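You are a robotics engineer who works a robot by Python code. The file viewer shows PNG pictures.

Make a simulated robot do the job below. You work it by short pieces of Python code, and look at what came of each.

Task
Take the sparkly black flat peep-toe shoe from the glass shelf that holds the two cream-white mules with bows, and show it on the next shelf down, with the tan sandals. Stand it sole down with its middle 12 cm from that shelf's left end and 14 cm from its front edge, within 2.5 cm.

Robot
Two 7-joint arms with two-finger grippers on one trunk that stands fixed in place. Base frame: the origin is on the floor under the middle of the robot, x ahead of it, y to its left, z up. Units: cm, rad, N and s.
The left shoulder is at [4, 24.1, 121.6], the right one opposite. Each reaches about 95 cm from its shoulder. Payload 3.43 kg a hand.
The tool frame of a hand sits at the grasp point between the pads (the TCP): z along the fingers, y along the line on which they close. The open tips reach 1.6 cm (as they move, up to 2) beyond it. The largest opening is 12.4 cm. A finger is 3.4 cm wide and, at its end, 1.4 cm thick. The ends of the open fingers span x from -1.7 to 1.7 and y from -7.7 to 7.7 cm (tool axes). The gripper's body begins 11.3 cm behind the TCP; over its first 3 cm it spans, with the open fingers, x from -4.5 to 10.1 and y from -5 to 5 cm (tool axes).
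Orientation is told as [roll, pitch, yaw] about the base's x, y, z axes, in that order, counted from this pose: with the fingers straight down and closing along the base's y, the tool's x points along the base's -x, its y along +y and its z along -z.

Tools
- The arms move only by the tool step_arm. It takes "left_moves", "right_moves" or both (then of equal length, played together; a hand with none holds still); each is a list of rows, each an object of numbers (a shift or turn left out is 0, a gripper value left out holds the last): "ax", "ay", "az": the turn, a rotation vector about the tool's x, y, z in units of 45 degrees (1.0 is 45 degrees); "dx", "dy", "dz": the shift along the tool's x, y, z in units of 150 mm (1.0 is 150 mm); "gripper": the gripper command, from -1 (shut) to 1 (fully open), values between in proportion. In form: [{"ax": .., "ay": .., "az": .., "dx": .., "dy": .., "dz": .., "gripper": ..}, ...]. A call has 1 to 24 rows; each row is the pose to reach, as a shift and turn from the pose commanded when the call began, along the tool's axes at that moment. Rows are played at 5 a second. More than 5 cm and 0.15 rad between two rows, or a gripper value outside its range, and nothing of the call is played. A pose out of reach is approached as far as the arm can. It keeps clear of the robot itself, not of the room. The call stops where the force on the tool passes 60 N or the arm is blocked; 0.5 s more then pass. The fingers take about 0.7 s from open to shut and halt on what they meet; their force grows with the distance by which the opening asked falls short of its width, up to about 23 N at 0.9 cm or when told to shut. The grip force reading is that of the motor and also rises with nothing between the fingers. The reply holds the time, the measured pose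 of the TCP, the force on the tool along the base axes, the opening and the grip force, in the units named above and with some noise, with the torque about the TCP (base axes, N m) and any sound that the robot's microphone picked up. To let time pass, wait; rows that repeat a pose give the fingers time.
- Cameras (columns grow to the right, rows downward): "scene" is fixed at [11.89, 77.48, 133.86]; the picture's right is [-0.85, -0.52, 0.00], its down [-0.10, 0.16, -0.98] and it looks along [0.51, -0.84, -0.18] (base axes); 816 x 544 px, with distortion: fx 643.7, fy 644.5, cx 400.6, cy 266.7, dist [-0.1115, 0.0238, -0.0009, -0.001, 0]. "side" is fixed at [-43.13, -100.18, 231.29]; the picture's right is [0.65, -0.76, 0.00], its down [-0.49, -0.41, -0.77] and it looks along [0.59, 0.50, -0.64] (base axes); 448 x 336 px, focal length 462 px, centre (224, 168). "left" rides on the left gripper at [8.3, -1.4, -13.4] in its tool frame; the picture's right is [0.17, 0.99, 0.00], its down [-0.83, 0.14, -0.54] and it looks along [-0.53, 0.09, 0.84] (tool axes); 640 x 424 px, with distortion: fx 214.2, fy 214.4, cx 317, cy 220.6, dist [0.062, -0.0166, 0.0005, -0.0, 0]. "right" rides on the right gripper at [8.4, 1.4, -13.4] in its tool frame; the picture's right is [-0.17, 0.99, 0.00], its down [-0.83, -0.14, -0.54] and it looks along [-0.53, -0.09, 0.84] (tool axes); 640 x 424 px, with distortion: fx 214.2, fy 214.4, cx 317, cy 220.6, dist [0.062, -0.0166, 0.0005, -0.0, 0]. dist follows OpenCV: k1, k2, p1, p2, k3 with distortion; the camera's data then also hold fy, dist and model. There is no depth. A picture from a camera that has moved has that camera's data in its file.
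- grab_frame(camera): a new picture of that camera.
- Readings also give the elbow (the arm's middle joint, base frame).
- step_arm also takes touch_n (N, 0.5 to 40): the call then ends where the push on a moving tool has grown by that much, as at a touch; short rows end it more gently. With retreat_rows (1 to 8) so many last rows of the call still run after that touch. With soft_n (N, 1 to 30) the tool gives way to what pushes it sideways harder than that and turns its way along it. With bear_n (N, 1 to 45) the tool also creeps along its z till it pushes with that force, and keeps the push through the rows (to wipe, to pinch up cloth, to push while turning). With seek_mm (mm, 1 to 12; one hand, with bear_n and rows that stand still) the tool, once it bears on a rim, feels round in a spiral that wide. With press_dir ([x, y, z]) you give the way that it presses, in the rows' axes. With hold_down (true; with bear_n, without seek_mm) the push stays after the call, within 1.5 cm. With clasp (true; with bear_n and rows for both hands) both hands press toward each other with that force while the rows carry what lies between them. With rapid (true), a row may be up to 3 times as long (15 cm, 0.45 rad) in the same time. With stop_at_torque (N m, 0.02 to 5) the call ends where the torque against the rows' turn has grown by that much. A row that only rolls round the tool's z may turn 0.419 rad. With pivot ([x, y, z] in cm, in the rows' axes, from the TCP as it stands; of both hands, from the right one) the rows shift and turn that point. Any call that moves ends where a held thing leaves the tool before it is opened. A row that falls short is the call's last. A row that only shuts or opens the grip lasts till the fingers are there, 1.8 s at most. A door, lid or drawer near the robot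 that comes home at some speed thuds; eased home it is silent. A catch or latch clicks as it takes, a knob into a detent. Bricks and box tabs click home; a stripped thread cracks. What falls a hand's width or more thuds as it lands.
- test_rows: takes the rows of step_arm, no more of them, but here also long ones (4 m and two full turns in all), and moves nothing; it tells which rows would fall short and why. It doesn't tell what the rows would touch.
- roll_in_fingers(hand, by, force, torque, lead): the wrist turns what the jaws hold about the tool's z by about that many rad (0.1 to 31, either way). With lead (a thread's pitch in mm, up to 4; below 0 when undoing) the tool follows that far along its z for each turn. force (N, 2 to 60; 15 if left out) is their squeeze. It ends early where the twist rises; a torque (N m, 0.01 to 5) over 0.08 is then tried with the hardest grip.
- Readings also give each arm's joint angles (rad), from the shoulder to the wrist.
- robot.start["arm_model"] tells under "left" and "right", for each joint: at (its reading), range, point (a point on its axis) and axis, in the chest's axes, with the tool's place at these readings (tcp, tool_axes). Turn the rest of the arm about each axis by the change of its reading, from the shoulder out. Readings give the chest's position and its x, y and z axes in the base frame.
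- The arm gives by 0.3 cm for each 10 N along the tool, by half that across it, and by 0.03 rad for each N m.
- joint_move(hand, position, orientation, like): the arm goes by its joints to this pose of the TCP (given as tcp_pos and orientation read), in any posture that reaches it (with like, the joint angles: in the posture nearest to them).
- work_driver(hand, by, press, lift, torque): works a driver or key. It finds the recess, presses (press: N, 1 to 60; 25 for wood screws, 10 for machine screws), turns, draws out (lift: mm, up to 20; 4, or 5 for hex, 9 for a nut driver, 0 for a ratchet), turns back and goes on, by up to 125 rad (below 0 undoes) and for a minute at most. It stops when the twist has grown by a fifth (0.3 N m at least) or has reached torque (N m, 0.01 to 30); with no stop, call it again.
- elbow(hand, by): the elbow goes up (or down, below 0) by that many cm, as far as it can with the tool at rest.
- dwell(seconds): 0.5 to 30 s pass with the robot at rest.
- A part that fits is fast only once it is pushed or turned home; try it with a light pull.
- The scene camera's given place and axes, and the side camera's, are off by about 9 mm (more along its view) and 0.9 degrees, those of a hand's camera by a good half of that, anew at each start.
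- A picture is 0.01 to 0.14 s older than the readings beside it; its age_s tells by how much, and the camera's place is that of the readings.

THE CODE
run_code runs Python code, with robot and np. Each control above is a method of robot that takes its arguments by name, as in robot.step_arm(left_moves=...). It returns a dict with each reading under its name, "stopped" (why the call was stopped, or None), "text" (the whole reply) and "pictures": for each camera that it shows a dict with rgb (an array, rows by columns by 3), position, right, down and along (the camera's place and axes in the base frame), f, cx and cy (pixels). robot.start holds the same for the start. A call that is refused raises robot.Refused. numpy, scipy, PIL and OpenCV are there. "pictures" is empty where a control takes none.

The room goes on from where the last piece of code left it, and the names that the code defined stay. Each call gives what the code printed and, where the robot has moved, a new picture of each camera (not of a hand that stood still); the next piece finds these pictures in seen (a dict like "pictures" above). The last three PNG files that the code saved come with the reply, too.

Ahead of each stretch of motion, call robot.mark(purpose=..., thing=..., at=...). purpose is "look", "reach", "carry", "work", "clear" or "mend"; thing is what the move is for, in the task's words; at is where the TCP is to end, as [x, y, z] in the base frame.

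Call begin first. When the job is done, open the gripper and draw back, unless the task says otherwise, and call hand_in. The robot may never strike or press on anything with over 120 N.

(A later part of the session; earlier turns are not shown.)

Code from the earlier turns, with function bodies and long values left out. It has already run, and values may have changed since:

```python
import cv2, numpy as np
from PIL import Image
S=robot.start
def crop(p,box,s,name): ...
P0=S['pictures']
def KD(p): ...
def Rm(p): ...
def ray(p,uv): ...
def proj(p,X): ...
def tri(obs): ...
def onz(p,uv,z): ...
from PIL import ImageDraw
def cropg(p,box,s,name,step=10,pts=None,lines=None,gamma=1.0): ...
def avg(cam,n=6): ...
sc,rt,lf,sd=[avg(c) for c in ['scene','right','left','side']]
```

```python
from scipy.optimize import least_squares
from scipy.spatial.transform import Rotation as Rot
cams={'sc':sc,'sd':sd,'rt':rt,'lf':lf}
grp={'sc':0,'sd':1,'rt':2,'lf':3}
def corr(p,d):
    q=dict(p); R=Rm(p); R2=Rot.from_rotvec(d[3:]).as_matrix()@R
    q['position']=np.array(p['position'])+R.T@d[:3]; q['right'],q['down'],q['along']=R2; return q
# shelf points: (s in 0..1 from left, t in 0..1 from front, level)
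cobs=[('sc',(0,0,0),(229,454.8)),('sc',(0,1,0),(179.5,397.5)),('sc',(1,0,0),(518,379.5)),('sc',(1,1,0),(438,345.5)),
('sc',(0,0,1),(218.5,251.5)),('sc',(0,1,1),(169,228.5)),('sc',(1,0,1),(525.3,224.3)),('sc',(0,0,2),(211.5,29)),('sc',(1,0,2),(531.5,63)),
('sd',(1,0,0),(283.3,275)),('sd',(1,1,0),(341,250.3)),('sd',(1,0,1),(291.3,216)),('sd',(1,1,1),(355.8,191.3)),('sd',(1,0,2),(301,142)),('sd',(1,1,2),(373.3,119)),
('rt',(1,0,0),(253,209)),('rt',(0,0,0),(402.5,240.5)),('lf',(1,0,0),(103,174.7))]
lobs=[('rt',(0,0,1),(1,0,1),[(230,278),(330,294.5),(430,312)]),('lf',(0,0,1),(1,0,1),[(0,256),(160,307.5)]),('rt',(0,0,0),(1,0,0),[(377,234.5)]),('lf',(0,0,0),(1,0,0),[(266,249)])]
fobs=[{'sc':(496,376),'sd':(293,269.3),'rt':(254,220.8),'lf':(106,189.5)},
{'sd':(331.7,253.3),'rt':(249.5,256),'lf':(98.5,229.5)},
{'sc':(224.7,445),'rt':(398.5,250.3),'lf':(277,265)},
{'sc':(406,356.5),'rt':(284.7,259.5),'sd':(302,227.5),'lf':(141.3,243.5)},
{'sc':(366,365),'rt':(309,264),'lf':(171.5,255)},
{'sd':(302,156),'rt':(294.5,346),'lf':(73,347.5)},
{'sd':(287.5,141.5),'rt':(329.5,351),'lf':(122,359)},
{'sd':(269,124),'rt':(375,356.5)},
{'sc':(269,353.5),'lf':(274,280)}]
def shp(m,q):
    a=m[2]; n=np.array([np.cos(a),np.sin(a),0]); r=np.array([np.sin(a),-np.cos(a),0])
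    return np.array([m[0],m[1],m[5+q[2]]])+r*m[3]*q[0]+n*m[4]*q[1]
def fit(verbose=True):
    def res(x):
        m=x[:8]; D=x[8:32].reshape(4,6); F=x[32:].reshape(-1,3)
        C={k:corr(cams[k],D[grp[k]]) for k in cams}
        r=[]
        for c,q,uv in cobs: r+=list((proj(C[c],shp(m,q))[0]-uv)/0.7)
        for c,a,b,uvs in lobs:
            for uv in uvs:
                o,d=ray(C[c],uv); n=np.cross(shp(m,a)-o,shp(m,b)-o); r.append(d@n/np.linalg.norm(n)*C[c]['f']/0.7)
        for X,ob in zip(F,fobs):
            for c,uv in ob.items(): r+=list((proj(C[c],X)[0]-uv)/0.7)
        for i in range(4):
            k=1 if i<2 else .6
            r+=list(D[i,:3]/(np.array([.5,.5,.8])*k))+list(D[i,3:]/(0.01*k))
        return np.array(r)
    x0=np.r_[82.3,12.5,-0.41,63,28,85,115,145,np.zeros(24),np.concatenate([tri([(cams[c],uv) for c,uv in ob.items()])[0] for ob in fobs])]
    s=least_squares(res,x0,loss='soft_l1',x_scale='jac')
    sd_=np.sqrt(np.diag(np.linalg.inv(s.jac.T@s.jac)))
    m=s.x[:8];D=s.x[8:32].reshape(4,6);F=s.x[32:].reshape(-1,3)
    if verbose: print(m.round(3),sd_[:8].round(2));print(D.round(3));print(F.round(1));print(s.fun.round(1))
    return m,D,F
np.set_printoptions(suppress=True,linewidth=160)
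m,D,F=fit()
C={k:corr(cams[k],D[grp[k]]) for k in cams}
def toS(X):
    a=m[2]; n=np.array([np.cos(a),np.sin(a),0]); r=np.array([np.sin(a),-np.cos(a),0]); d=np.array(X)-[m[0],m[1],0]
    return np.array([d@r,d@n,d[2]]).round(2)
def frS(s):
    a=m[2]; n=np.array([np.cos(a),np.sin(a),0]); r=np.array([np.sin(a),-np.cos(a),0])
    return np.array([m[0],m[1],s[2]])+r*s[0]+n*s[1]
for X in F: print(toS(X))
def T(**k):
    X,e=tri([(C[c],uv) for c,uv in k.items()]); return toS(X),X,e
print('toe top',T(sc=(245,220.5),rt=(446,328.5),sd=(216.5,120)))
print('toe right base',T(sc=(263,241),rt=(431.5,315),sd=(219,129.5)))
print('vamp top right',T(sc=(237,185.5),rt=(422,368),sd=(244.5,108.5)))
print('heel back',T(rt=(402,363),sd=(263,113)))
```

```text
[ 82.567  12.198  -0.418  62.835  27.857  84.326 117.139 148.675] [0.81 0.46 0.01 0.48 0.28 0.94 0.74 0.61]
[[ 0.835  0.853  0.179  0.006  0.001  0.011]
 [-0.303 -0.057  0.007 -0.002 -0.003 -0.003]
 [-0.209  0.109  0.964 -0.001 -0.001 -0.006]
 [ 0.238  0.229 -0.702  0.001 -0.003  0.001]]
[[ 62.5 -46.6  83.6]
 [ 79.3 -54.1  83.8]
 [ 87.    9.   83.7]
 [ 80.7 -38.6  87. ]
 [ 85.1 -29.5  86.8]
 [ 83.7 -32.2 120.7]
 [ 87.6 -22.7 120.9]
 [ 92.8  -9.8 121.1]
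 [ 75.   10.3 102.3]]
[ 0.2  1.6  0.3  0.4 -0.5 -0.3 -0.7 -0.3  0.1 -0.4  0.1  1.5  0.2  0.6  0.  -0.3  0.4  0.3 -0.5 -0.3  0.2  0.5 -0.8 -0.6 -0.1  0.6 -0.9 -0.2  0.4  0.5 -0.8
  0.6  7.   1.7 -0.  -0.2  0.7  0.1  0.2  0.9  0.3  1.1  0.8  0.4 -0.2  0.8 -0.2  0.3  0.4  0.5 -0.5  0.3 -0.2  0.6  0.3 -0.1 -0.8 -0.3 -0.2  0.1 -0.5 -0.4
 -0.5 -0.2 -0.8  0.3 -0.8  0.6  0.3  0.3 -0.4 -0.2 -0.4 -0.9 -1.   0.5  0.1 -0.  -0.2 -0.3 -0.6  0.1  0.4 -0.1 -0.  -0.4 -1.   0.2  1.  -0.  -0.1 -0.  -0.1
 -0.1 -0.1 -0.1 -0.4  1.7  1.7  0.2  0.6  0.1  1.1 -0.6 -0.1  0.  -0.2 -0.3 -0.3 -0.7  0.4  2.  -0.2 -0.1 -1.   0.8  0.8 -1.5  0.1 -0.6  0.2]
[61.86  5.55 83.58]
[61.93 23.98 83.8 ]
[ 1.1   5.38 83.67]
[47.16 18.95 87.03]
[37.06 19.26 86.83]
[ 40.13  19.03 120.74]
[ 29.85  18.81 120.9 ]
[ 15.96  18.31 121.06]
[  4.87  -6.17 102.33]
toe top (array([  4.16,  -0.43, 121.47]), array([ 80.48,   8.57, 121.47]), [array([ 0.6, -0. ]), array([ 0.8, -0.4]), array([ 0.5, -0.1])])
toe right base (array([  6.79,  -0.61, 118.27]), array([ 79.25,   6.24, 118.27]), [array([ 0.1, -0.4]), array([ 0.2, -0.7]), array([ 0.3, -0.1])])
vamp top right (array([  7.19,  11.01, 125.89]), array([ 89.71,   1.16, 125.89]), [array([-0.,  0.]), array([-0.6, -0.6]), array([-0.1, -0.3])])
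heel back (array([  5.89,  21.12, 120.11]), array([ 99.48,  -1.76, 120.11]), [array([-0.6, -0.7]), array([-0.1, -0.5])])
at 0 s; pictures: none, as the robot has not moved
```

```python
cobs=[o for o in cobs if not (o[0]=='rt' and o[1]==(0,0,0))]
m,D,F=fit(False); print(m.round(3)); C={k:corr(cams[k],D[grp[k]]) for k in cams}
print('LB upper FR',T(sc=(262,129),sd=(203,96)))
print('LB mid FR',T(sc=(269,353.5),lf=(274,280)))
print('LB low FR',T(rt=(391,209),lf=(286,223)))
print('yellow tip',T(sc=(247,345),lf=(283,289),sd=(203.5,149)))
print('pump tip',T(sc=(358,414),rt=(352.5,232),sd=(236.7,208.5)))
print('mint tip',T(sc=(315,232),rt=(402,312),sd=(229.3,137)))
for uv in [(357.5,246),(355,256),(338,250)]: print('pump side',toS(onz(C['rt'],uv,85.8)))
for uv in [(406,322),(404,334),(398,350)]: print('mint side',toS(onz(C['rt'],uv,120)))
for uv in [(262,225),(275,236)]: print('mint side sc',toS(onz(C['sc'],uv,117.5)))
for uv in [(211,241),(222,246),(198,232),(262,244)]: print('black base sc',toS(onz(C['sc'],uv,m[6])))
for uv in [(431,314),(420,321),(410,331),(402,342),(396,355)]: print('black base rt',toS(onz(C['rt'],uv,m[6])))
cropg(C['sc'],(490,0,650,160),6,'a.png')
cropg(C['sd'],(60,50,220,180),7,'b.png')
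L=[(frS([4.9,-6.2,z]),frS([4.9,28,z])) for z in (102.3,134.5)]+[(frS([4.9,-6.2,z]),frS([-60,-6.2,z])) for z in (102.3,134.5)]
cropg(C['sc'],(0,0,400,544),2.3,'c.png',20,lines=L)
```

```text
[ 82.436  12.305  -0.417  62.954  27.809  84.402 117.17  148.737]
LB upper FR (array([  4.57,  -6.6 , 134.82]), array([ 74.55,  10.8 , 134.82]), [array([-0.2, -0.3]), array([0. , 0.1])])
LB mid FR (array([  4.98,  -5.92, 102.26]), array([ 75.01,  10.15, 102.26]), [array([-0.1, -0.1]), array([-0. , -0.1])])
LB low FR (array([ 5.04, -5.27, 68.79]), array([75.57,  9.83, 68.79]), [array([0.1, 0.3]), array([ 0. , -0.3])])
yellow tip (array([  1.35,  -6.02, 104.61]), array([ 76.39,  13.51, 104.61]), [array([-1.8, -2.8]), array([0.3, 1.2]), array([-0.3,  1.8])])
pump tip (array([23.92, -0.09, 85.89]), array([72.66, -9.53, 85.89]), [array([1.1, 0.5]), array([0.5, 0.1]), array([ 0.4, -0.1])])
mint tip (array([ 15.61,  -0.22, 119.13]), array([ 75.91,  -1.88, 119.13]), [array([-1. , -1.1]), array([0.4, 1. ]), array([-0.2,  1.2])])
pump side [19.84  6.11 85.8 ]
pump side [19.04 11.45 85.8 ]
pump side [26.9  10.07 85.8 ]
mint side [ 13.95   1.89 120.  ]
mint side [ 12.06   7.   120.  ]
mint side [ 10.18  14.92 120.  ]
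mint side sc [ 16.29  22.93 117.5 ]
mint side sc [ 12.52   8.12 117.5 ]
black base sc [  2.23  10.3  117.17]
black base sc [  2.05   4.4  117.17]
black base sc [  3.64  21.95 117.17]
black base sc [  8.13   3.1  117.17]
black base rt [  6.18   0.57 117.17]
black base rt [  7.5    4.22 117.17]
black base rt [  7.96   9.38 117.17]
black base rt [  7.67  15.31 117.17]
black base rt [  6.26  22.76 117.17]
at 0 s; pictures: a.png, b.png, c.png
```

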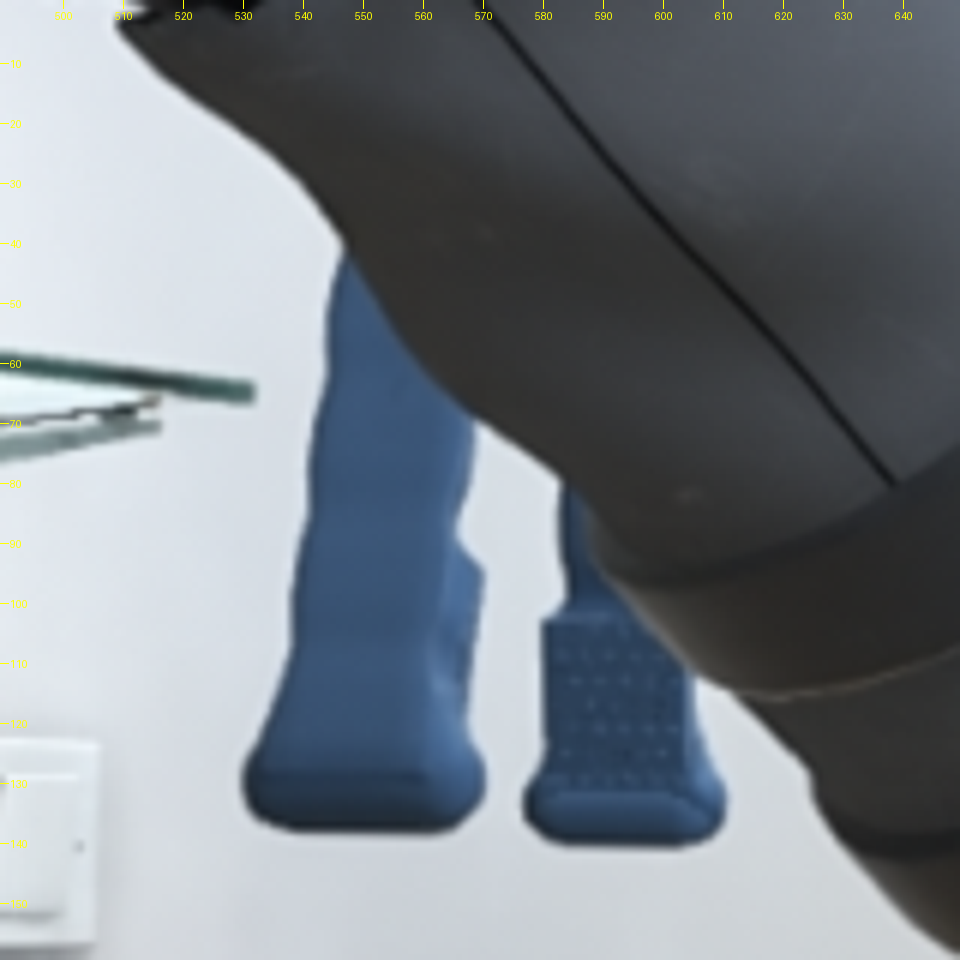

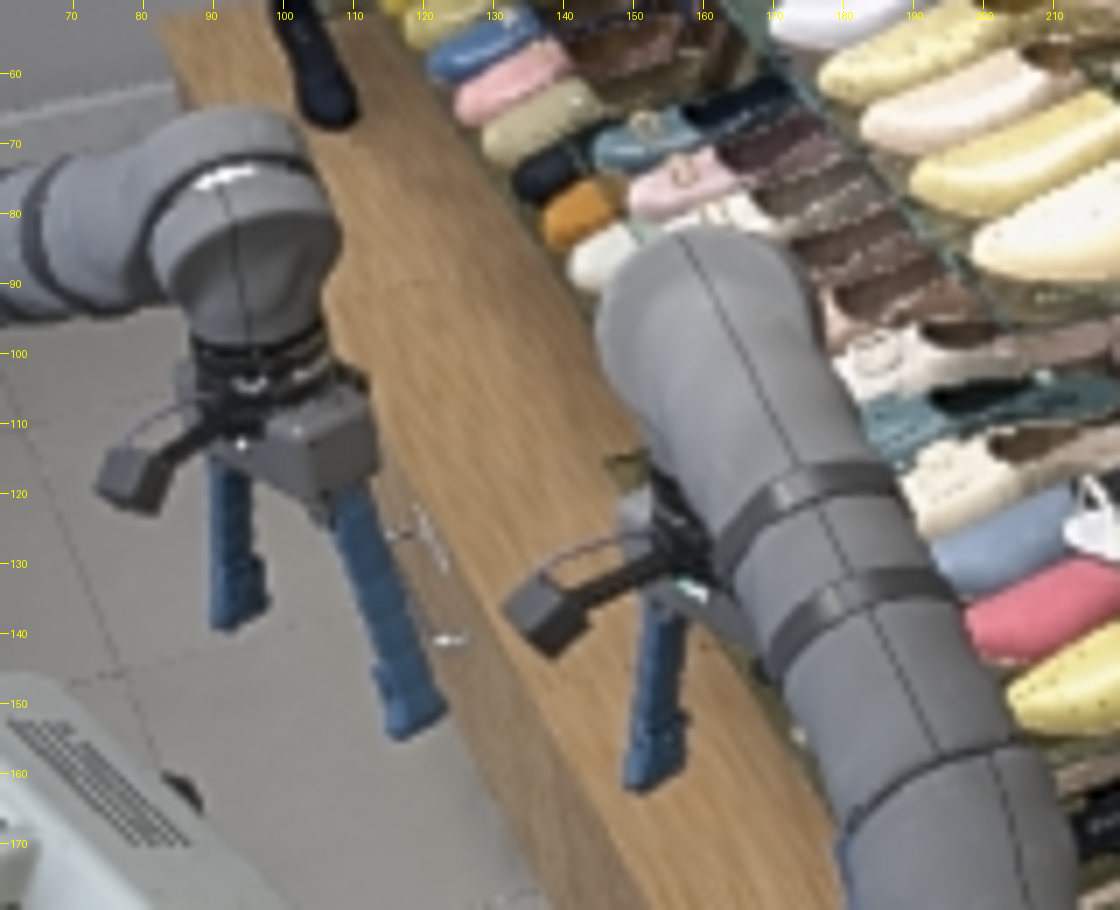

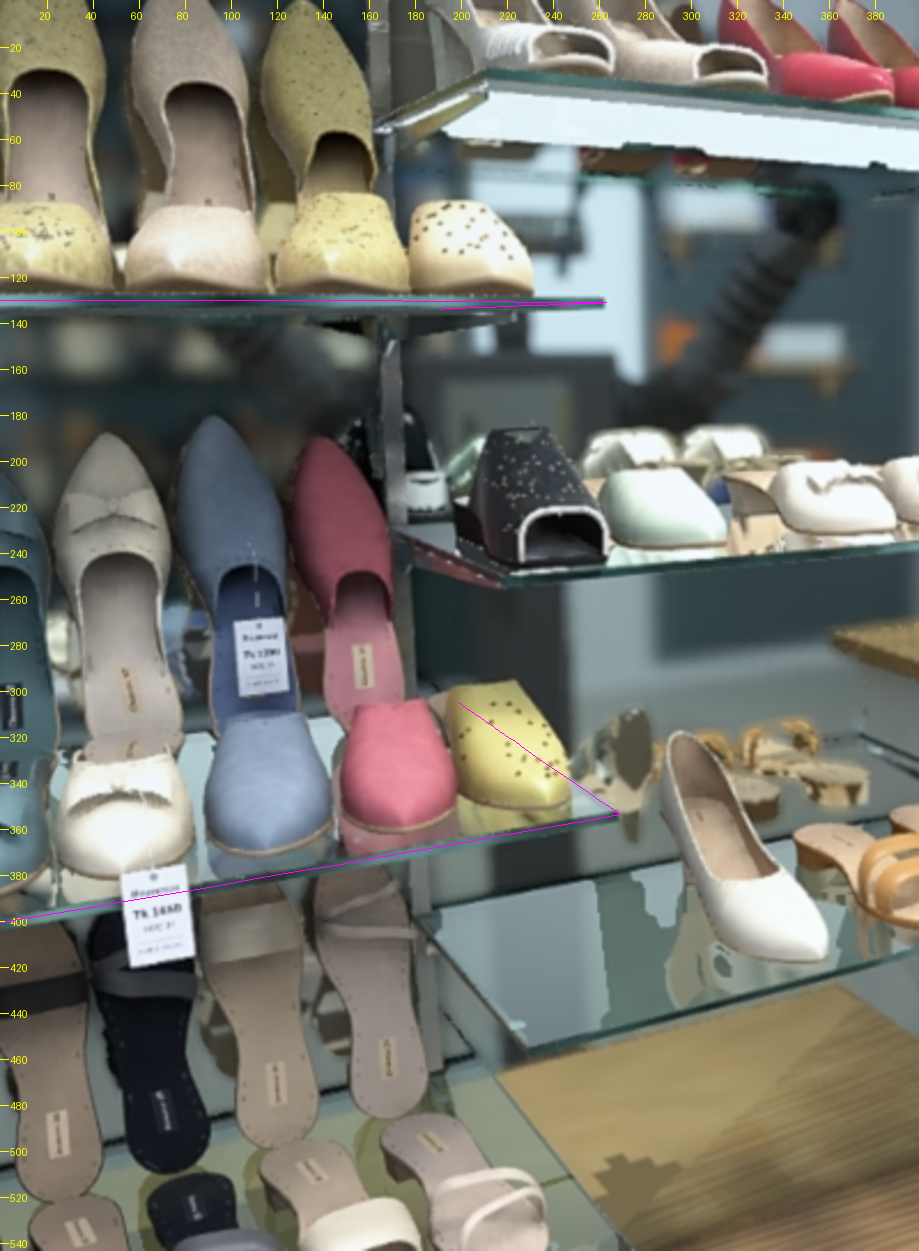

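```python
R0=np.diag([-1.,1,-1])
def Rof(o): return Rot.from_euler('xyz',o).as_matrix()@R0
def Oof(R): return Rot.from_matrix(R@R0.T).as_euler('xyz')
def Rg(pitch_deg,dyaw=0):
    a=m[2]+np.radians(dyaw);th=np.radians(pitch_deg)
    z=np.array([np.cos(a)*np.cos(th),np.sin(a)*np.cos(th),-np.sin(th)]); y=np.array([-np.sin(a),np.cos(a),0]); return np.array([np.cross(y,z),y,z]).T
def rows(cur,poses):
    p0,Rc=cur; out=[]
    for ps in poses:
        d=Rc.T@(ps[0]-p0)/15; a=Rot.from_matrix(Rc.T@ps[1]).as_rotvec()/(np.pi/4)
        r=dict(dx=d[0],dy=d[1],dz=d[2],ax=a[0],ay=a[1],az=a[2])
        if len(ps)>2 and ps[2] is not None: r['gripper']=ps[2]
        out.append({k:float(v) for k,v in r.items()})
    return out
AM=S['arm_model']['left']
def fk(q):
    R=np.eye(3);t=np.zeros(3);pts=[]
    for i in range(7):
        p=np.array(AM['point'][i]);ax=np.array(AM['axis'][i]);ax=ax/np.linalg.norm(ax)
        pts.append(R@p+t+[0,0,121.6])
        Ri=Rot.from_rotvec(ax*(q[i]-AM['at'][i])).as_matrix()
        t=t+R@(p-Ri@p);R=R@Ri
    return R@np.array(AM['tcp'])+t+[0,0,121.6],R@np.array(AM['tool_axes']).T,np.array(pts)
P=np.array(AM['point']);print(np.linalg.norm(P[3]-P[1]),np.linalg.norm(P[5]-P[3]))
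for q4 in [0.035,0.2,0.4,0.6]:
    q=list(AM['at']);q[3]=q4;pp=fk(q)[2];print(q4,np.linalg.norm(pp[5]-pp[1]))
cur=(np.array(S['left_tcp_pos']),Rof(S['left_orientation']))
for pit in (15,20,25):
  for t in (9,10,11,12):
    w=frS([12,t,87.5])-24.5*Rg(pit)[:,2];print(pit,t,np.linalg.norm(w-[4,24.1,121.6]).round(1),end=' | ')
print()
R=Rg(20)
way=[[4.6,-12,122],[4.6,7,120.3],[4.6,7,121.5],[6,-22,122],[12,-22,105],[12,-16,90],[12,0,89],[12,9,89],[12,10.5,89],[12,10.5,87.4],[12,12,87.4]]
print(robot.test_rows(left_moves=rows(cur,[(frS(w),R) for w in way]))['text'])
```

```text
36.76401773473623 33.42297114261388
0.035 70.00671235096166
0.2 70.18295746467142
0.4 69.75811872421511
0.6 68.63790274806462
15 9 68.4 | 15 10 69.3 | 15 11 70.2 | 15 12 71.1 | 20 9 68.2 | 20 10 69.1 | 20 11 70.0 | 20 12 70.9 | 25 9 68.2 | 25 10 69.1 | 25 11 70.0 | 25 12 71.0 | 
left hand would fall short: row 5, 6, 7, 8, 9, 10, 11 (row 5: joint 5 at its end (1 is at the shoulder); short by 11.8 cm and 0.0 rad; no clear posture reaches the last pose from here)
at 0 s; pictures: scene, side
```

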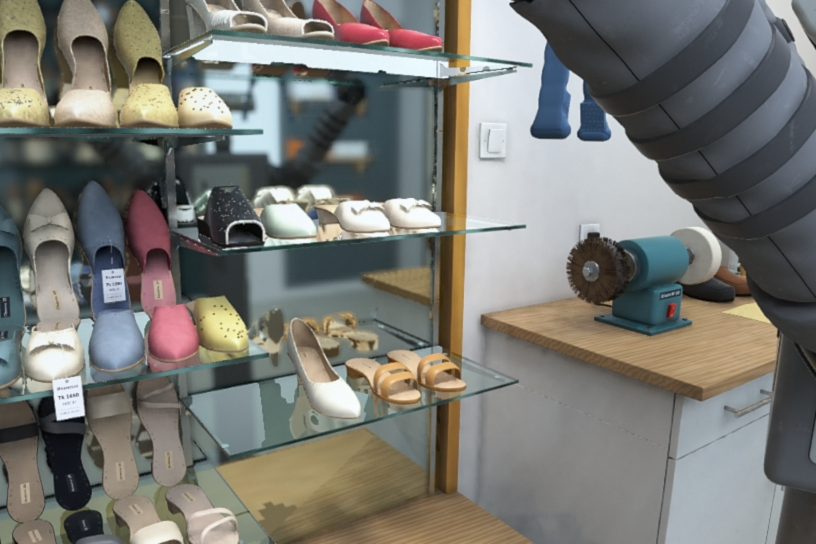

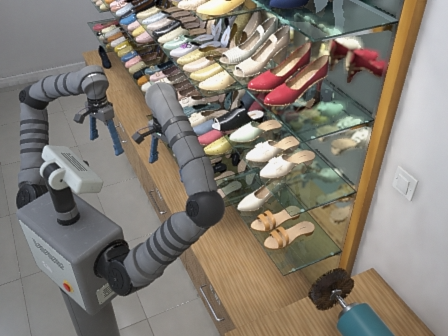

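```python
SH=np.array([4,24.12,121.6]); RNG=np.array(AM['range'])
def swivel(pts):
    u=pts[5]-SH;u/=np.linalg.norm(u);e=pts[3]-SH;e-=u*(e@u)
    dn=np.array([0,0,-1.]);dn-=u*(dn@u);dn/=np.linalg.norm(dn);out=np.cross(u,dn)
    return np.arctan2(e@out,e@dn)   # 0 down, +90 outward(left)
wrap=lambda a:(a+np.pi)%(2*np.pi)-np.pi
def ik(p,R,sw,q0):
    def f(q):
        a,b,pts=fk(q); return np.r_[(a-p)/10,Rot.from_matrix(b@R.T).as_rotvec(),wrap(swivel(pts)-sw)]
    s=least_squares(f,q0,method='lm');return s.x,np.abs(s.fun).max()
rng=np.random.default_rng(0)
def allik(p,R,sw,n=14):
    out=[]
    for i in range(n):
        q0=np.r_[1.2,0.1,-sw,1.0,rng.uniform(-3,3,3)]
        q,e=ik(p,R,sw,q0);q=wrap(q)
        if e<1e-4 and q[3]>0.17 and abs(q[1])<1.57 and not any(np.abs(wrap(q-o)).max()<.02 for o in out): out.append(q)
    return sorted(out,key=lambda q:-q[5])
print('start swivel',np.degrees(swivel(fk(AM['at'])[2])))
for w in [[4.6,-12,122],[4.6,6,120.3],[8,-22,122],[12,-22,105],[12,-16,90],[12,0,89],[12,9.5,87.4]]:
    print(w)
    for sw in (0,30,60,90,120):
        print('  ',sw,[ (q.round(2).tolist(),'ok' if ((q>RNG[:,0])&(q<RNG[:,1])).all() else 'X') for q in allik(frS(w),R,np.radians(sw),8)])
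```

```text
start swivel 98.98166821873635
[4.6, -12, 122]
   0 [([0.87, -0.03, -0.03, 1.91, 2.87, 1.93, 2.39], 'X'), ([0.87, -0.03, -0.03, 1.91, 0.98, -1.93, 0.5], 'ok')]
   30 [([0.95, 0.37, -0.37, 1.91, -3.04, 1.65, 2.91], 'X'), ([0.95, 0.37, -0.37, 1.91, 1.09, -1.65, 0.76], 'ok')]
   60 [([1.22, 0.7, -0.84, 1.91, -2.75, 1.29, -2.87], 'ok'), ([1.22, 0.7, -0.84, 1.91, 1.12, -1.29, 0.99], 'ok')]
   90 [([1.76, 0.86, -1.56, 1.91, -2.58, 0.91, -2.36], 'ok'), ([1.76, 0.86, -1.56, 1.91, 1.04, -0.91, 1.26], 'ok')]
   120 [([2.3, 0.71, -2.28, 1.91, -2.68, 0.56, -1.68], 'ok'), ([2.3, 0.71, -2.28, 1.91, 0.75, -0.56, 1.74], 'ok')]
[4.6, 6, 120.3]
   0 [([1.14, -0.13, -0.06, 1.15, 3.07, 1.29, 2.55], 'X'), ([1.14, -0.13, -0.06, 1.15, 0.64, -1.29, 0.13], 'ok')]
   30 [([1.21, 0.12, -0.51, 1.15, -2.9, 1.14, 2.92], 'X'), ([1.21, 0.12, -0.51, 1.15, 0.87, -1.14, 0.4], 'ok')]
   60 [([1.4, 0.32, -1.0, 1.15, -2.58, 0.92, -3.0], 'ok'), ([1.4, 0.32, -1.0, 1.15, 1.04, -0.92, 0.63], 'ok')]
   90 [([1.68, 0.4, -1.55, 1.15, -2.31, 0.64, -2.63], 'ok'), ([1.68, 0.4, -1.55, 1.15, 1.17, -0.64, 0.84], 'ok')]
   120 [([1.96, 0.33, -2.1, 1.15, -2.12, 0.34, -2.19], 'ok'), ([1.96, 0.33, -2.1, 1.15, 1.2, -0.34, 1.12], 'ok')]
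[8, -22, 122]
   0 [([0.77, -0.02, -0.02, 2.27, 2.67, 2.32, 2.25], 'ok'), ([0.77, -0.02, -0.02, 2.27, 1.23, -2.32, 0.81], 'ok')]
   30 [([0.85, 0.43, -0.3, 2.27, 3.13, 1.94, 2.91], 'X'), ([0.85, 0.43, -0.3, 2.27, 1.26, -1.94, 1.03], 'ok')]
   60 [([1.12, 0.83, -0.73, 2.27, -2.83, 1.52, -2.8], 'ok'), ([1.12, 0.83, -0.73, 2.27, 1.2, -1.52, 1.22], 'ok')]
   90 [([1.81, 1.03, -1.56, 2.27, -2.69, 1.09, -2.26], 'ok'), ([1.81, 1.03, -1.56, 2.27, 1.05, -1.1, 1.48], 'ok')]
   120 [([2.52, 0.84, -2.4, 2.27, -2.81, 0.74, -1.59], 'ok'), ([2.52, 0.84, -2.4, 2.27, 0.72, -0.74, 1.93], 'ok')]
[12, -22, 105]
   0 [([0.25, -0.04, -0.13, 2.32, 2.91, 1.64, 2.5], 'X'), ([0.25, -0.04, -0.13, 2.32, 0.76, -1.64, 0.34], 'ok')]
   30 [([0.38, 0.41, -0.41, 2.32, 3.02, 1.46, 3.06], 'X'), ([0.38, 0.41, -0.41, 2.32, 0.72, -1.46, 0.77], 'ok')]
   60 [([0.71, 0.78, -0.86, 2.32, 3.04, 1.29, -2.64], 'X'), ([0.71, 0.78, -0.86, 2.32, 0.62, -1.29, 1.22], 'ok')]
   90 [([1.37, 0.93, -1.63, 2.32, 2.96, 1.17, -2.03], 'X'), ([1.37, 0.93, -1.63, 2.32, 0.45, -1.17, 1.75], 'ok')]
   120 [([2.0, 0.74, -2.36, 2.32, 2.79, 1.14, -1.42], 'ok'), ([2.0, 0.74, -2.36, 2.32, 0.27, -1.14, 2.34], 'ok')]
[12, -16, 90]
   0 [([0.12, -0.02, -0.18, 1.93, -3.12, 1.01, 2.6], 'X'), ([0.12, -0.02, -0.18, 1.93, 0.56, -1.01, -0.01], 'ok')]
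   30 [([0.27, 0.36, -0.53, 1.93, 3.05, 0.89, -3.05], 'X'), ([0.27, 0.36, -0.53, 1.93, 0.38, -0.89, 0.56], 'ok')]
   60 [([0.6, 0.66, -1.03, 1.93, 2.85, 0.87, -2.38], 'ok'), ([0.6, 0.66, -1.03, 1.93, 0.16, -0.87, 1.21], 'ok')]
   90 [([1.12, 0.74, -1.7, 1.93, 2.64, 0.95, -1.78], 'ok'), ([1.12, 0.74, -1.7, 1.93, 0.01, -0.95, 1.87], 'ok')]
   120 [([1.59, 0.57, -2.32, 1.93, 2.51, 1.11, -1.27], 'ok'), ([1.59, 0.57, -2.32, 1.93, -0.03, -1.11, 2.48], 'ok')]
[12, 0, 89]
   0 [([0.52, -0.13, -0.22, 1.3, -3.07, 0.74, 2.68], 'X'), ([0.52, -0.13, -0.22, 1.3, 0.46, -0.74, -0.08], 'ok')]
   30 [([0.65, 0.15, -0.65, 1.3, -3.11, 0.65, -3.0], 'X'), ([0.65, 0.15, -0.65, 1.3, 0.36, -0.65, 0.47], 'ok')]
   60 [([0.89, 0.34, -1.14, 1.3, 3.03, 0.6, -2.35], 'X'), ([0.89, 0.34, -1.14, 1.3, 0.2, -0.6, 1.1], 'ok')]
   90 [([1.2, 0.39, -1.68, 1.3, 2.85, 0.62, -1.69], 'ok'), ([1.2, 0.39, -1.68, 1.3, 0.03, -0.62, 1.77], 'ok')]
   120 [([1.5, 0.28, -2.21, 1.3, 2.72, 0.69, -1.09], 'ok'), ([1.5, 0.28, -2.21, 1.3, -0.06, -0.69, 2.4], 'ok')]
[12, 9.5, 87.4]
   0 [([0.88, -0.21, -0.17, 0.6, -2.78, 0.36, 2.57], 'ok'), ([0.88, -0.21, -0.17, 0.6, 0.54, -0.36, -0.39], 'ok')]
   30 [([0.94, -0.08, -0.67, 0.6, -2.78, 0.28, 3.13], 'X'), ([0.94, -0.08, -0.67, 0.6, 0.5, -0.28, 0.13], 'ok')]
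   60 [([1.06, 0.01, -1.17, 0.6, -2.99, 0.21, -2.4], 'X'), ([1.06, 0.01, -1.17, 0.6, 0.26, -0.21, 0.85], 'ok')]
   90 [([1.2, 0.03, -1.67, 0.6, 2.91, 0.21, -1.5], 'X'), ([1.2, 0.03, -1.67, 0.6, -0.13, -0.21, 1.75], 'ok')]
   120 [([1.34, -0.02, -2.18, 0.6, 2.65, 0.27, -0.76], 'ok'), ([1.34, -0.02, -2.18, 0.6, -0.35, -0.27, 2.51], 'ok')]
at 0 s; pictures: none, as the robot has not moved
```

```python
for w,sw in (([4.6,-14,123],60),([4.6,-14,123],45)):
    qg,e=ik(frS(w),R,np.radians(sw),[1.22,0.7,-0.84,1.91,1.12,-1.29,0.99]);print(qg.round(3),e,frS(w))
    for u in np.linspace(0,1,11):
        a,b,pts=fk(np.array(AM['at'])*(1-u)+qg*u);print(round(u,1),a.round(1),toS(a),b[:,2].round(2),'cam',toS(a+b@[10,-1.4,-13]),'wr',pts[5].round(0))
```

```text
[ 1.22   0.74  -0.818  1.973  1.156 -1.337  1.022] 7.105427357601002e-16 [ 67.77236935  13.77077017 123.        ]
0.0 [ 30.1  15.8 135.3] [ 17.96 -49.29 135.27] [-0. -0. -1.] cam [ 23.28 -57.86 148.28] wr [ 30.  16. 160.]
0.1 [ 31.1  10.3 133.8] [ 22.61 -46.17 133.82] [-0.07 -0.24 -0.97] cam [ 25.24 -54.81 147.57] wr [ 33.  16. 158.]
0.2 [ 30.4   3.9 134.7] [ 28.71 -44.18 134.72] [-0.19 -0.52 -0.83] cam [ 27.66 -51.79 149.28] wr [ 35.  17. 155.]
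0.3 [ 29.7  -1.5 138.7] [ 34.05 -42.64 138.73] [-0.31 -0.76 -0.57] cam [ 28.42 -47.99 153.24] wr [ 37.  17. 153.]
0.4 [ 30.9  -4.8 145. ] [ 36.47 -40.2  145.03] [-0.34 -0.92 -0.2 ] cam [ 25.86 -42.54 157.4 ] wr [ 39.  18. 150.]
0.5 [ 35.6  -5.1 151.3] [ 34.86 -35.73 151.33] [-0.22 -0.96  0.17] cam [ 20.1  -35.52 158.62] wr [ 41.  18. 147.]
0.6 [ 43.8  -2.9 154.8] [ 29.53 -29.18 154.78] [ 0.04 -0.9   0.43] cam [ 13.08 -28.5  154.75] wr [ 43.  19. 144.]
0.7 [ 53.6   1.  153.2] [ 22.06 -21.81 153.24] [ 0.38 -0.78  0.49] cam [  7.36 -23.73 146.07] wr [ 44.  20. 141.]
0.8 [ 62.2   5.4 146.3] [ 14.49 -15.7  146.3 ] [ 0.69 -0.64  0.34] cam [  4.54 -22.69 135.2 ] wr [ 45.  21. 138.]
0.9 [ 67.3   9.7 135.4] [  8.47 -12.79 135.36] [ 0.86 -0.5   0.03] cam [  4.51 -25.16 125.25] wr [ 46.  22. 135.]
1.0 [ 67.8  13.8 123. ] [  4.6 -14.  123. ] [ 0.86 -0.38 -0.34] cam [  6.   -29.64 118.05] wr [ 47.  23. 131.]
[ 1.052  0.578 -0.557  1.973  1.161 -1.531  0.916] 5.684341886080802e-15 [ 67.77236935  13.77077017 123.        ]
0.0 [ 30.1  15.8 135.3] [ 17.96 -49.29 135.27] [-0. -0. -1.] cam [ 23.28 -57.86 148.28] wr [ 30.  16. 160.]
0.1 [ 31.    9.4 133.9] [ 23.46 -45.85 133.91] [-0.06 -0.25 -0.97] cam [ 25.61 -54.89 147.5 ] wr [ 32.  16. 158.]
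0.2 [ 29.9   2.3 135.3] [ 30.48 -43.98 135.28] [-0.2  -0.54 -0.82] cam [ 28.47 -52.24 149.38] wr [ 35.  16. 155.]
0.3 [ 28.5  -3.5 140.2] [ 36.33 -42.91 140.2 ] [-0.34 -0.79 -0.52] cam [ 29.46 -49.01 153.85] wr [ 37.  16. 153.]
0.4 [ 29.4  -6.4 147.6] [ 38.53 -40.9  147.63] [-0.38 -0.92 -0.11] cam [ 26.75 -43.97 158.7 ] wr [ 39.  16. 150.]
0.5 [ 34.5  -5.8 154.8] [ 36.01 -36.53 154.79] [-0.25 -0.92  0.29] cam [ 20.56 -36.95 160.45] wr [ 41.  17. 148.]
0.6 [ 43.3  -2.7 158.4] [ 29.51 -29.69 158.39] [ 0.05 -0.83  0.56] cam [ 13.15 -29.5  156.64] wr [ 42.  18. 145.]
0.7 [ 53.8   1.8 156.2] [ 21.19 -21.88 156.19] [ 0.41 -0.69  0.59] cam [  7.32 -24.14 147.61] wr [ 44.  19. 142.]
0.8 [ 62.8   6.3 148.1] [ 13.43 -15.49 148.09] [ 0.73 -0.56  0.39] cam [  4.62 -22.66 136.18] wr [ 45.  20. 138.]
0.9 [ 67.7  10.2 136. ] [  7.84 -12.59 136.04] [ 0.89 -0.46  0.04] cam [  4.69 -25.   125.7 ] wr [ 46.  21. 135.]
1.0 [ 67.8  13.8 123. ] [  4.6 -14.  123. ] [ 0.86 -0.38 -0.34] cam [  6.   -29.64 118.05] wr [ 47.  23. 131.]
at 0 s; pictures: none, as the robot has not moved
```

```python
q0=np.array(AM['at']);p0=fk(q0)[0]
for w in ([4.6,-16,124],[4.6,-22,126],[4.6,-26,128]):
  for sw in (60,80,100,120):
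    qg,e=ik(frS(w),R,np.radians(sw),[1.22,0.7,-0.84,1.91,1.12,-1.29,0.99])
    ps=np.array([fk(q0*(1-u)+qg*u)[0] for u in np.linspace(0,1,31)]);d=frS(w)-p0;d/=np.linalg.norm(d)
    dev=np.linalg.norm(np.cross(ps-p0,d),axis=1).max()
    print(w,sw,qg.round(2),'dev',dev.round(1),'len',np.linalg.norm(np.diff(ps,axis=0),axis=1).sum().round(0),'ymin',ps[:,1].min().round(1),'tmax',max(toS(p)[1] for p in ps),'zmax',ps[:,2].max().round(0))
```

```text
[4.6, -16, 124] 60 [ 1.22  0.77 -0.79  2.03  1.2  -1.38  1.05] dev 29.1 len 92.0 ymin -4.8 tmax -14.63 zmax 155.0
[4.6, -16, 124] 80 [ 1.59  0.92 -1.28  2.03  1.15 -1.1   1.2 ] dev 25.8 len 81.0 ymin -4.0 tmax -14.88 zmax 150.0
[4.6, -16, 124] 100 [ 2.06  0.92 -1.86  2.03  1.04 -0.82  1.39] dev 22.8 len 71.0 ymin -4.1 tmax -15.22 zmax 144.0
[4.6, -16, 124] 120 [ 2.43  0.78 -2.34  2.03  0.8  -0.57  1.73] dev 20.2 len 63.0 ymin -4.3 tmax -15.64 zmax 136.0
[4.6, -22, 126] 60 [ 1.21  0.89 -0.71  2.19  1.32 -1.47  1.13] dev 28.0 len 89.0 ymin -3.4 tmax -20.11 zmax 156.0
[4.6, -22, 126] 80 [ 1.65  1.05 -1.26  2.19  1.25 -1.15  1.24] dev 24.7 len 78.0 ymin -2.4 tmax -20.5 zmax 151.0
[4.6, -22, 126] 100 [ 2.25  1.04 -1.96  2.19  1.12 -0.84  1.4 ] dev 21.5 len 68.0 ymin -2.5 tmax -20.89 zmax 144.0
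[4.6, -22, 126] 120 [ 2.66  0.86 -2.48  2.19  0.86 -0.57  1.72] dev 19.0 len 59.0 ymin -2.5 tmax -21.33 zmax 136.0
[4.6, -26, 128] 60 [ 1.24  0.96 -0.65  2.27  1.44 -1.52  1.18] dev 27.6 len 88.0 ymin -2.3 tmax -23.83 zmax 158.0
[4.6, -26, 128] 80 [ 1.75  1.14 -1.27  2.27  1.36 -1.17  1.25] dev 24.2 len 76.0 ymin -1.3 tmax -24.21 zmax 152.0
[4.6, -26, 128] 100 [ 2.45  1.11 -2.09  2.27  1.22 -0.84  1.37] dev 20.8 len 66.0 ymin -1.5 tmax -24.66 zmax 146.0
[4.6, -26, 128] 120 [ 2.85  0.89 -2.6   2.27  0.95 -0.53  1.65] dev 18.2 len 57.0 ymin -1.4 tmax -25.09 zmax 137.0
at 0 s; pictures: none, as the robot has not moved
```

```python
w=[4.6,-22,126]
qg,e=ik(frS(w),R,np.radians(115),[2.5,0.9,-2.3,2.19,0.9,-0.6,1.6])
robot.mark(purpose='reach',thing='sparkly black flat peep-toe shoe',at=frS([4.6,6.5,120.3]).round(1).tolist())
try:
    r=robot.joint_move(hand='left',position=frS(w).tolist(),orientation=Oof(R).tolist(),like=qg.tolist());print(r['text'])
    cur=(frS(w),R.copy())
except robot.Refused as ex: print('refused',ex)
```

```text
clock: 5.2
left_tcp_pos: [60.3, 16.97, 126.03]
left_orientation: [-0.002, -1.223, -0.414]
left_wrist_force: [0.0, 0.5, 0.4]
left_torque: [-0.01, 0.0, -0.01]
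left_finger_gap: 12.43
left_grasp_force: 0.2
left_joint angles: [2.519, 0.949, -2.297, 2.192, 0.99, -0.677, 1.562]
left_elbow: [19.34, 52.59, 139.15]
right_tcp_pos: [29.88, -16.26, 141.39]
right_orientation: [-0.001, 0.0, -0.002]
right_wrist_force: [0.3, 0.5, 0.3]
right_torque: [-0.01, -0.01, -0.01]
right_finger_gap: 12.39
right_grasp_force: 0.0
right_joint angles: [2.724, 0.62, -1.728, 1.656, -2.625, -2.609, 2.255]
right_elbow: [17.39, -42.77, 150.2]
chest position: [-0.04, 0.0, 121.59]
chest axes: [[1.0, 0.0, 0.0], [0.0, 1.0, 0.0], [0.0, 0.0, 1.0]]
at 5 s; pictures: scene, left, side
```

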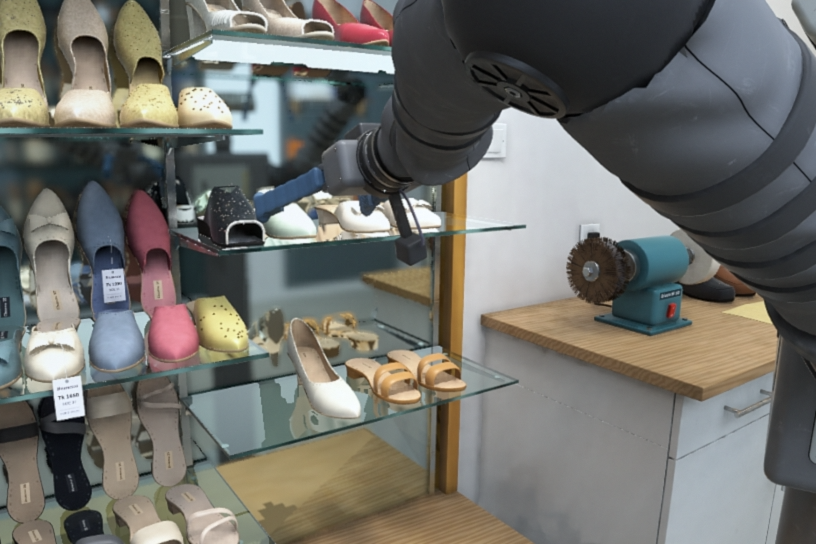

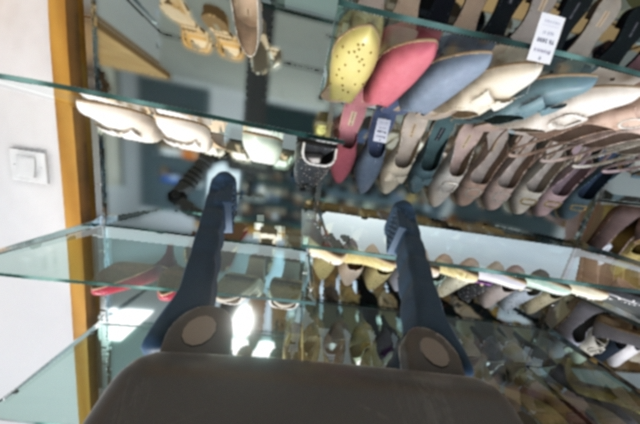

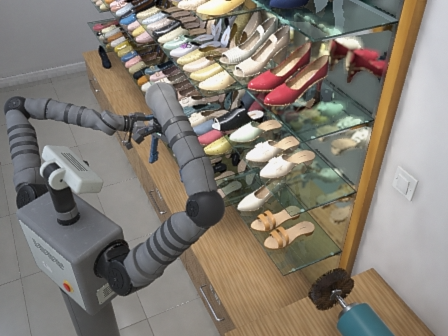

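```python
cams['l1']=avg('left');grp['l1']=3;C['l1']=corr(cams['l1'],D[3])
def edges():
    L=[]
    for k in range(3):
        L+=[(shp(m,(0,0,k)),shp(m,(1,0,k))),(shp(m,(0,0,k)),shp(m,(0,1,k)))]
    return L
pts=[frS(x) for x in ([4.16,-.43,121.47],[6.79,-.61,118.27],[7.19,11.01,125.89],[4.57,-6.6,134.82],[4.98,-5.92,102.26])]
cropg(C['l1'],(235,100,375,205),9,'a.png',pts=pts,gamma=0.7)
cropg(C['l1'],(200,0,440,320),4,'b.png',20,pts=pts,lines=edges())
sc1=avg('scene');
tp=np.array(r['left_tcp_pos']);Rt=Rof(r['left_orientation'])
cropg(corr(sc1,D[0]),(230,100,460,280),5,'c.png',pts=[tp+Rt@x for x in ([0,7,1.6],[1.7,7.7,0.5],[-1.7,7.7,0.5],[0,-7,1.6],[8.3,-1.4,-13.4],[-4.5,0,-11.3],[10.1,-1.4,-11.3])],gamma=0.7)
```

```text
at 5 s; pictures: a.png, b.png, c.png
```

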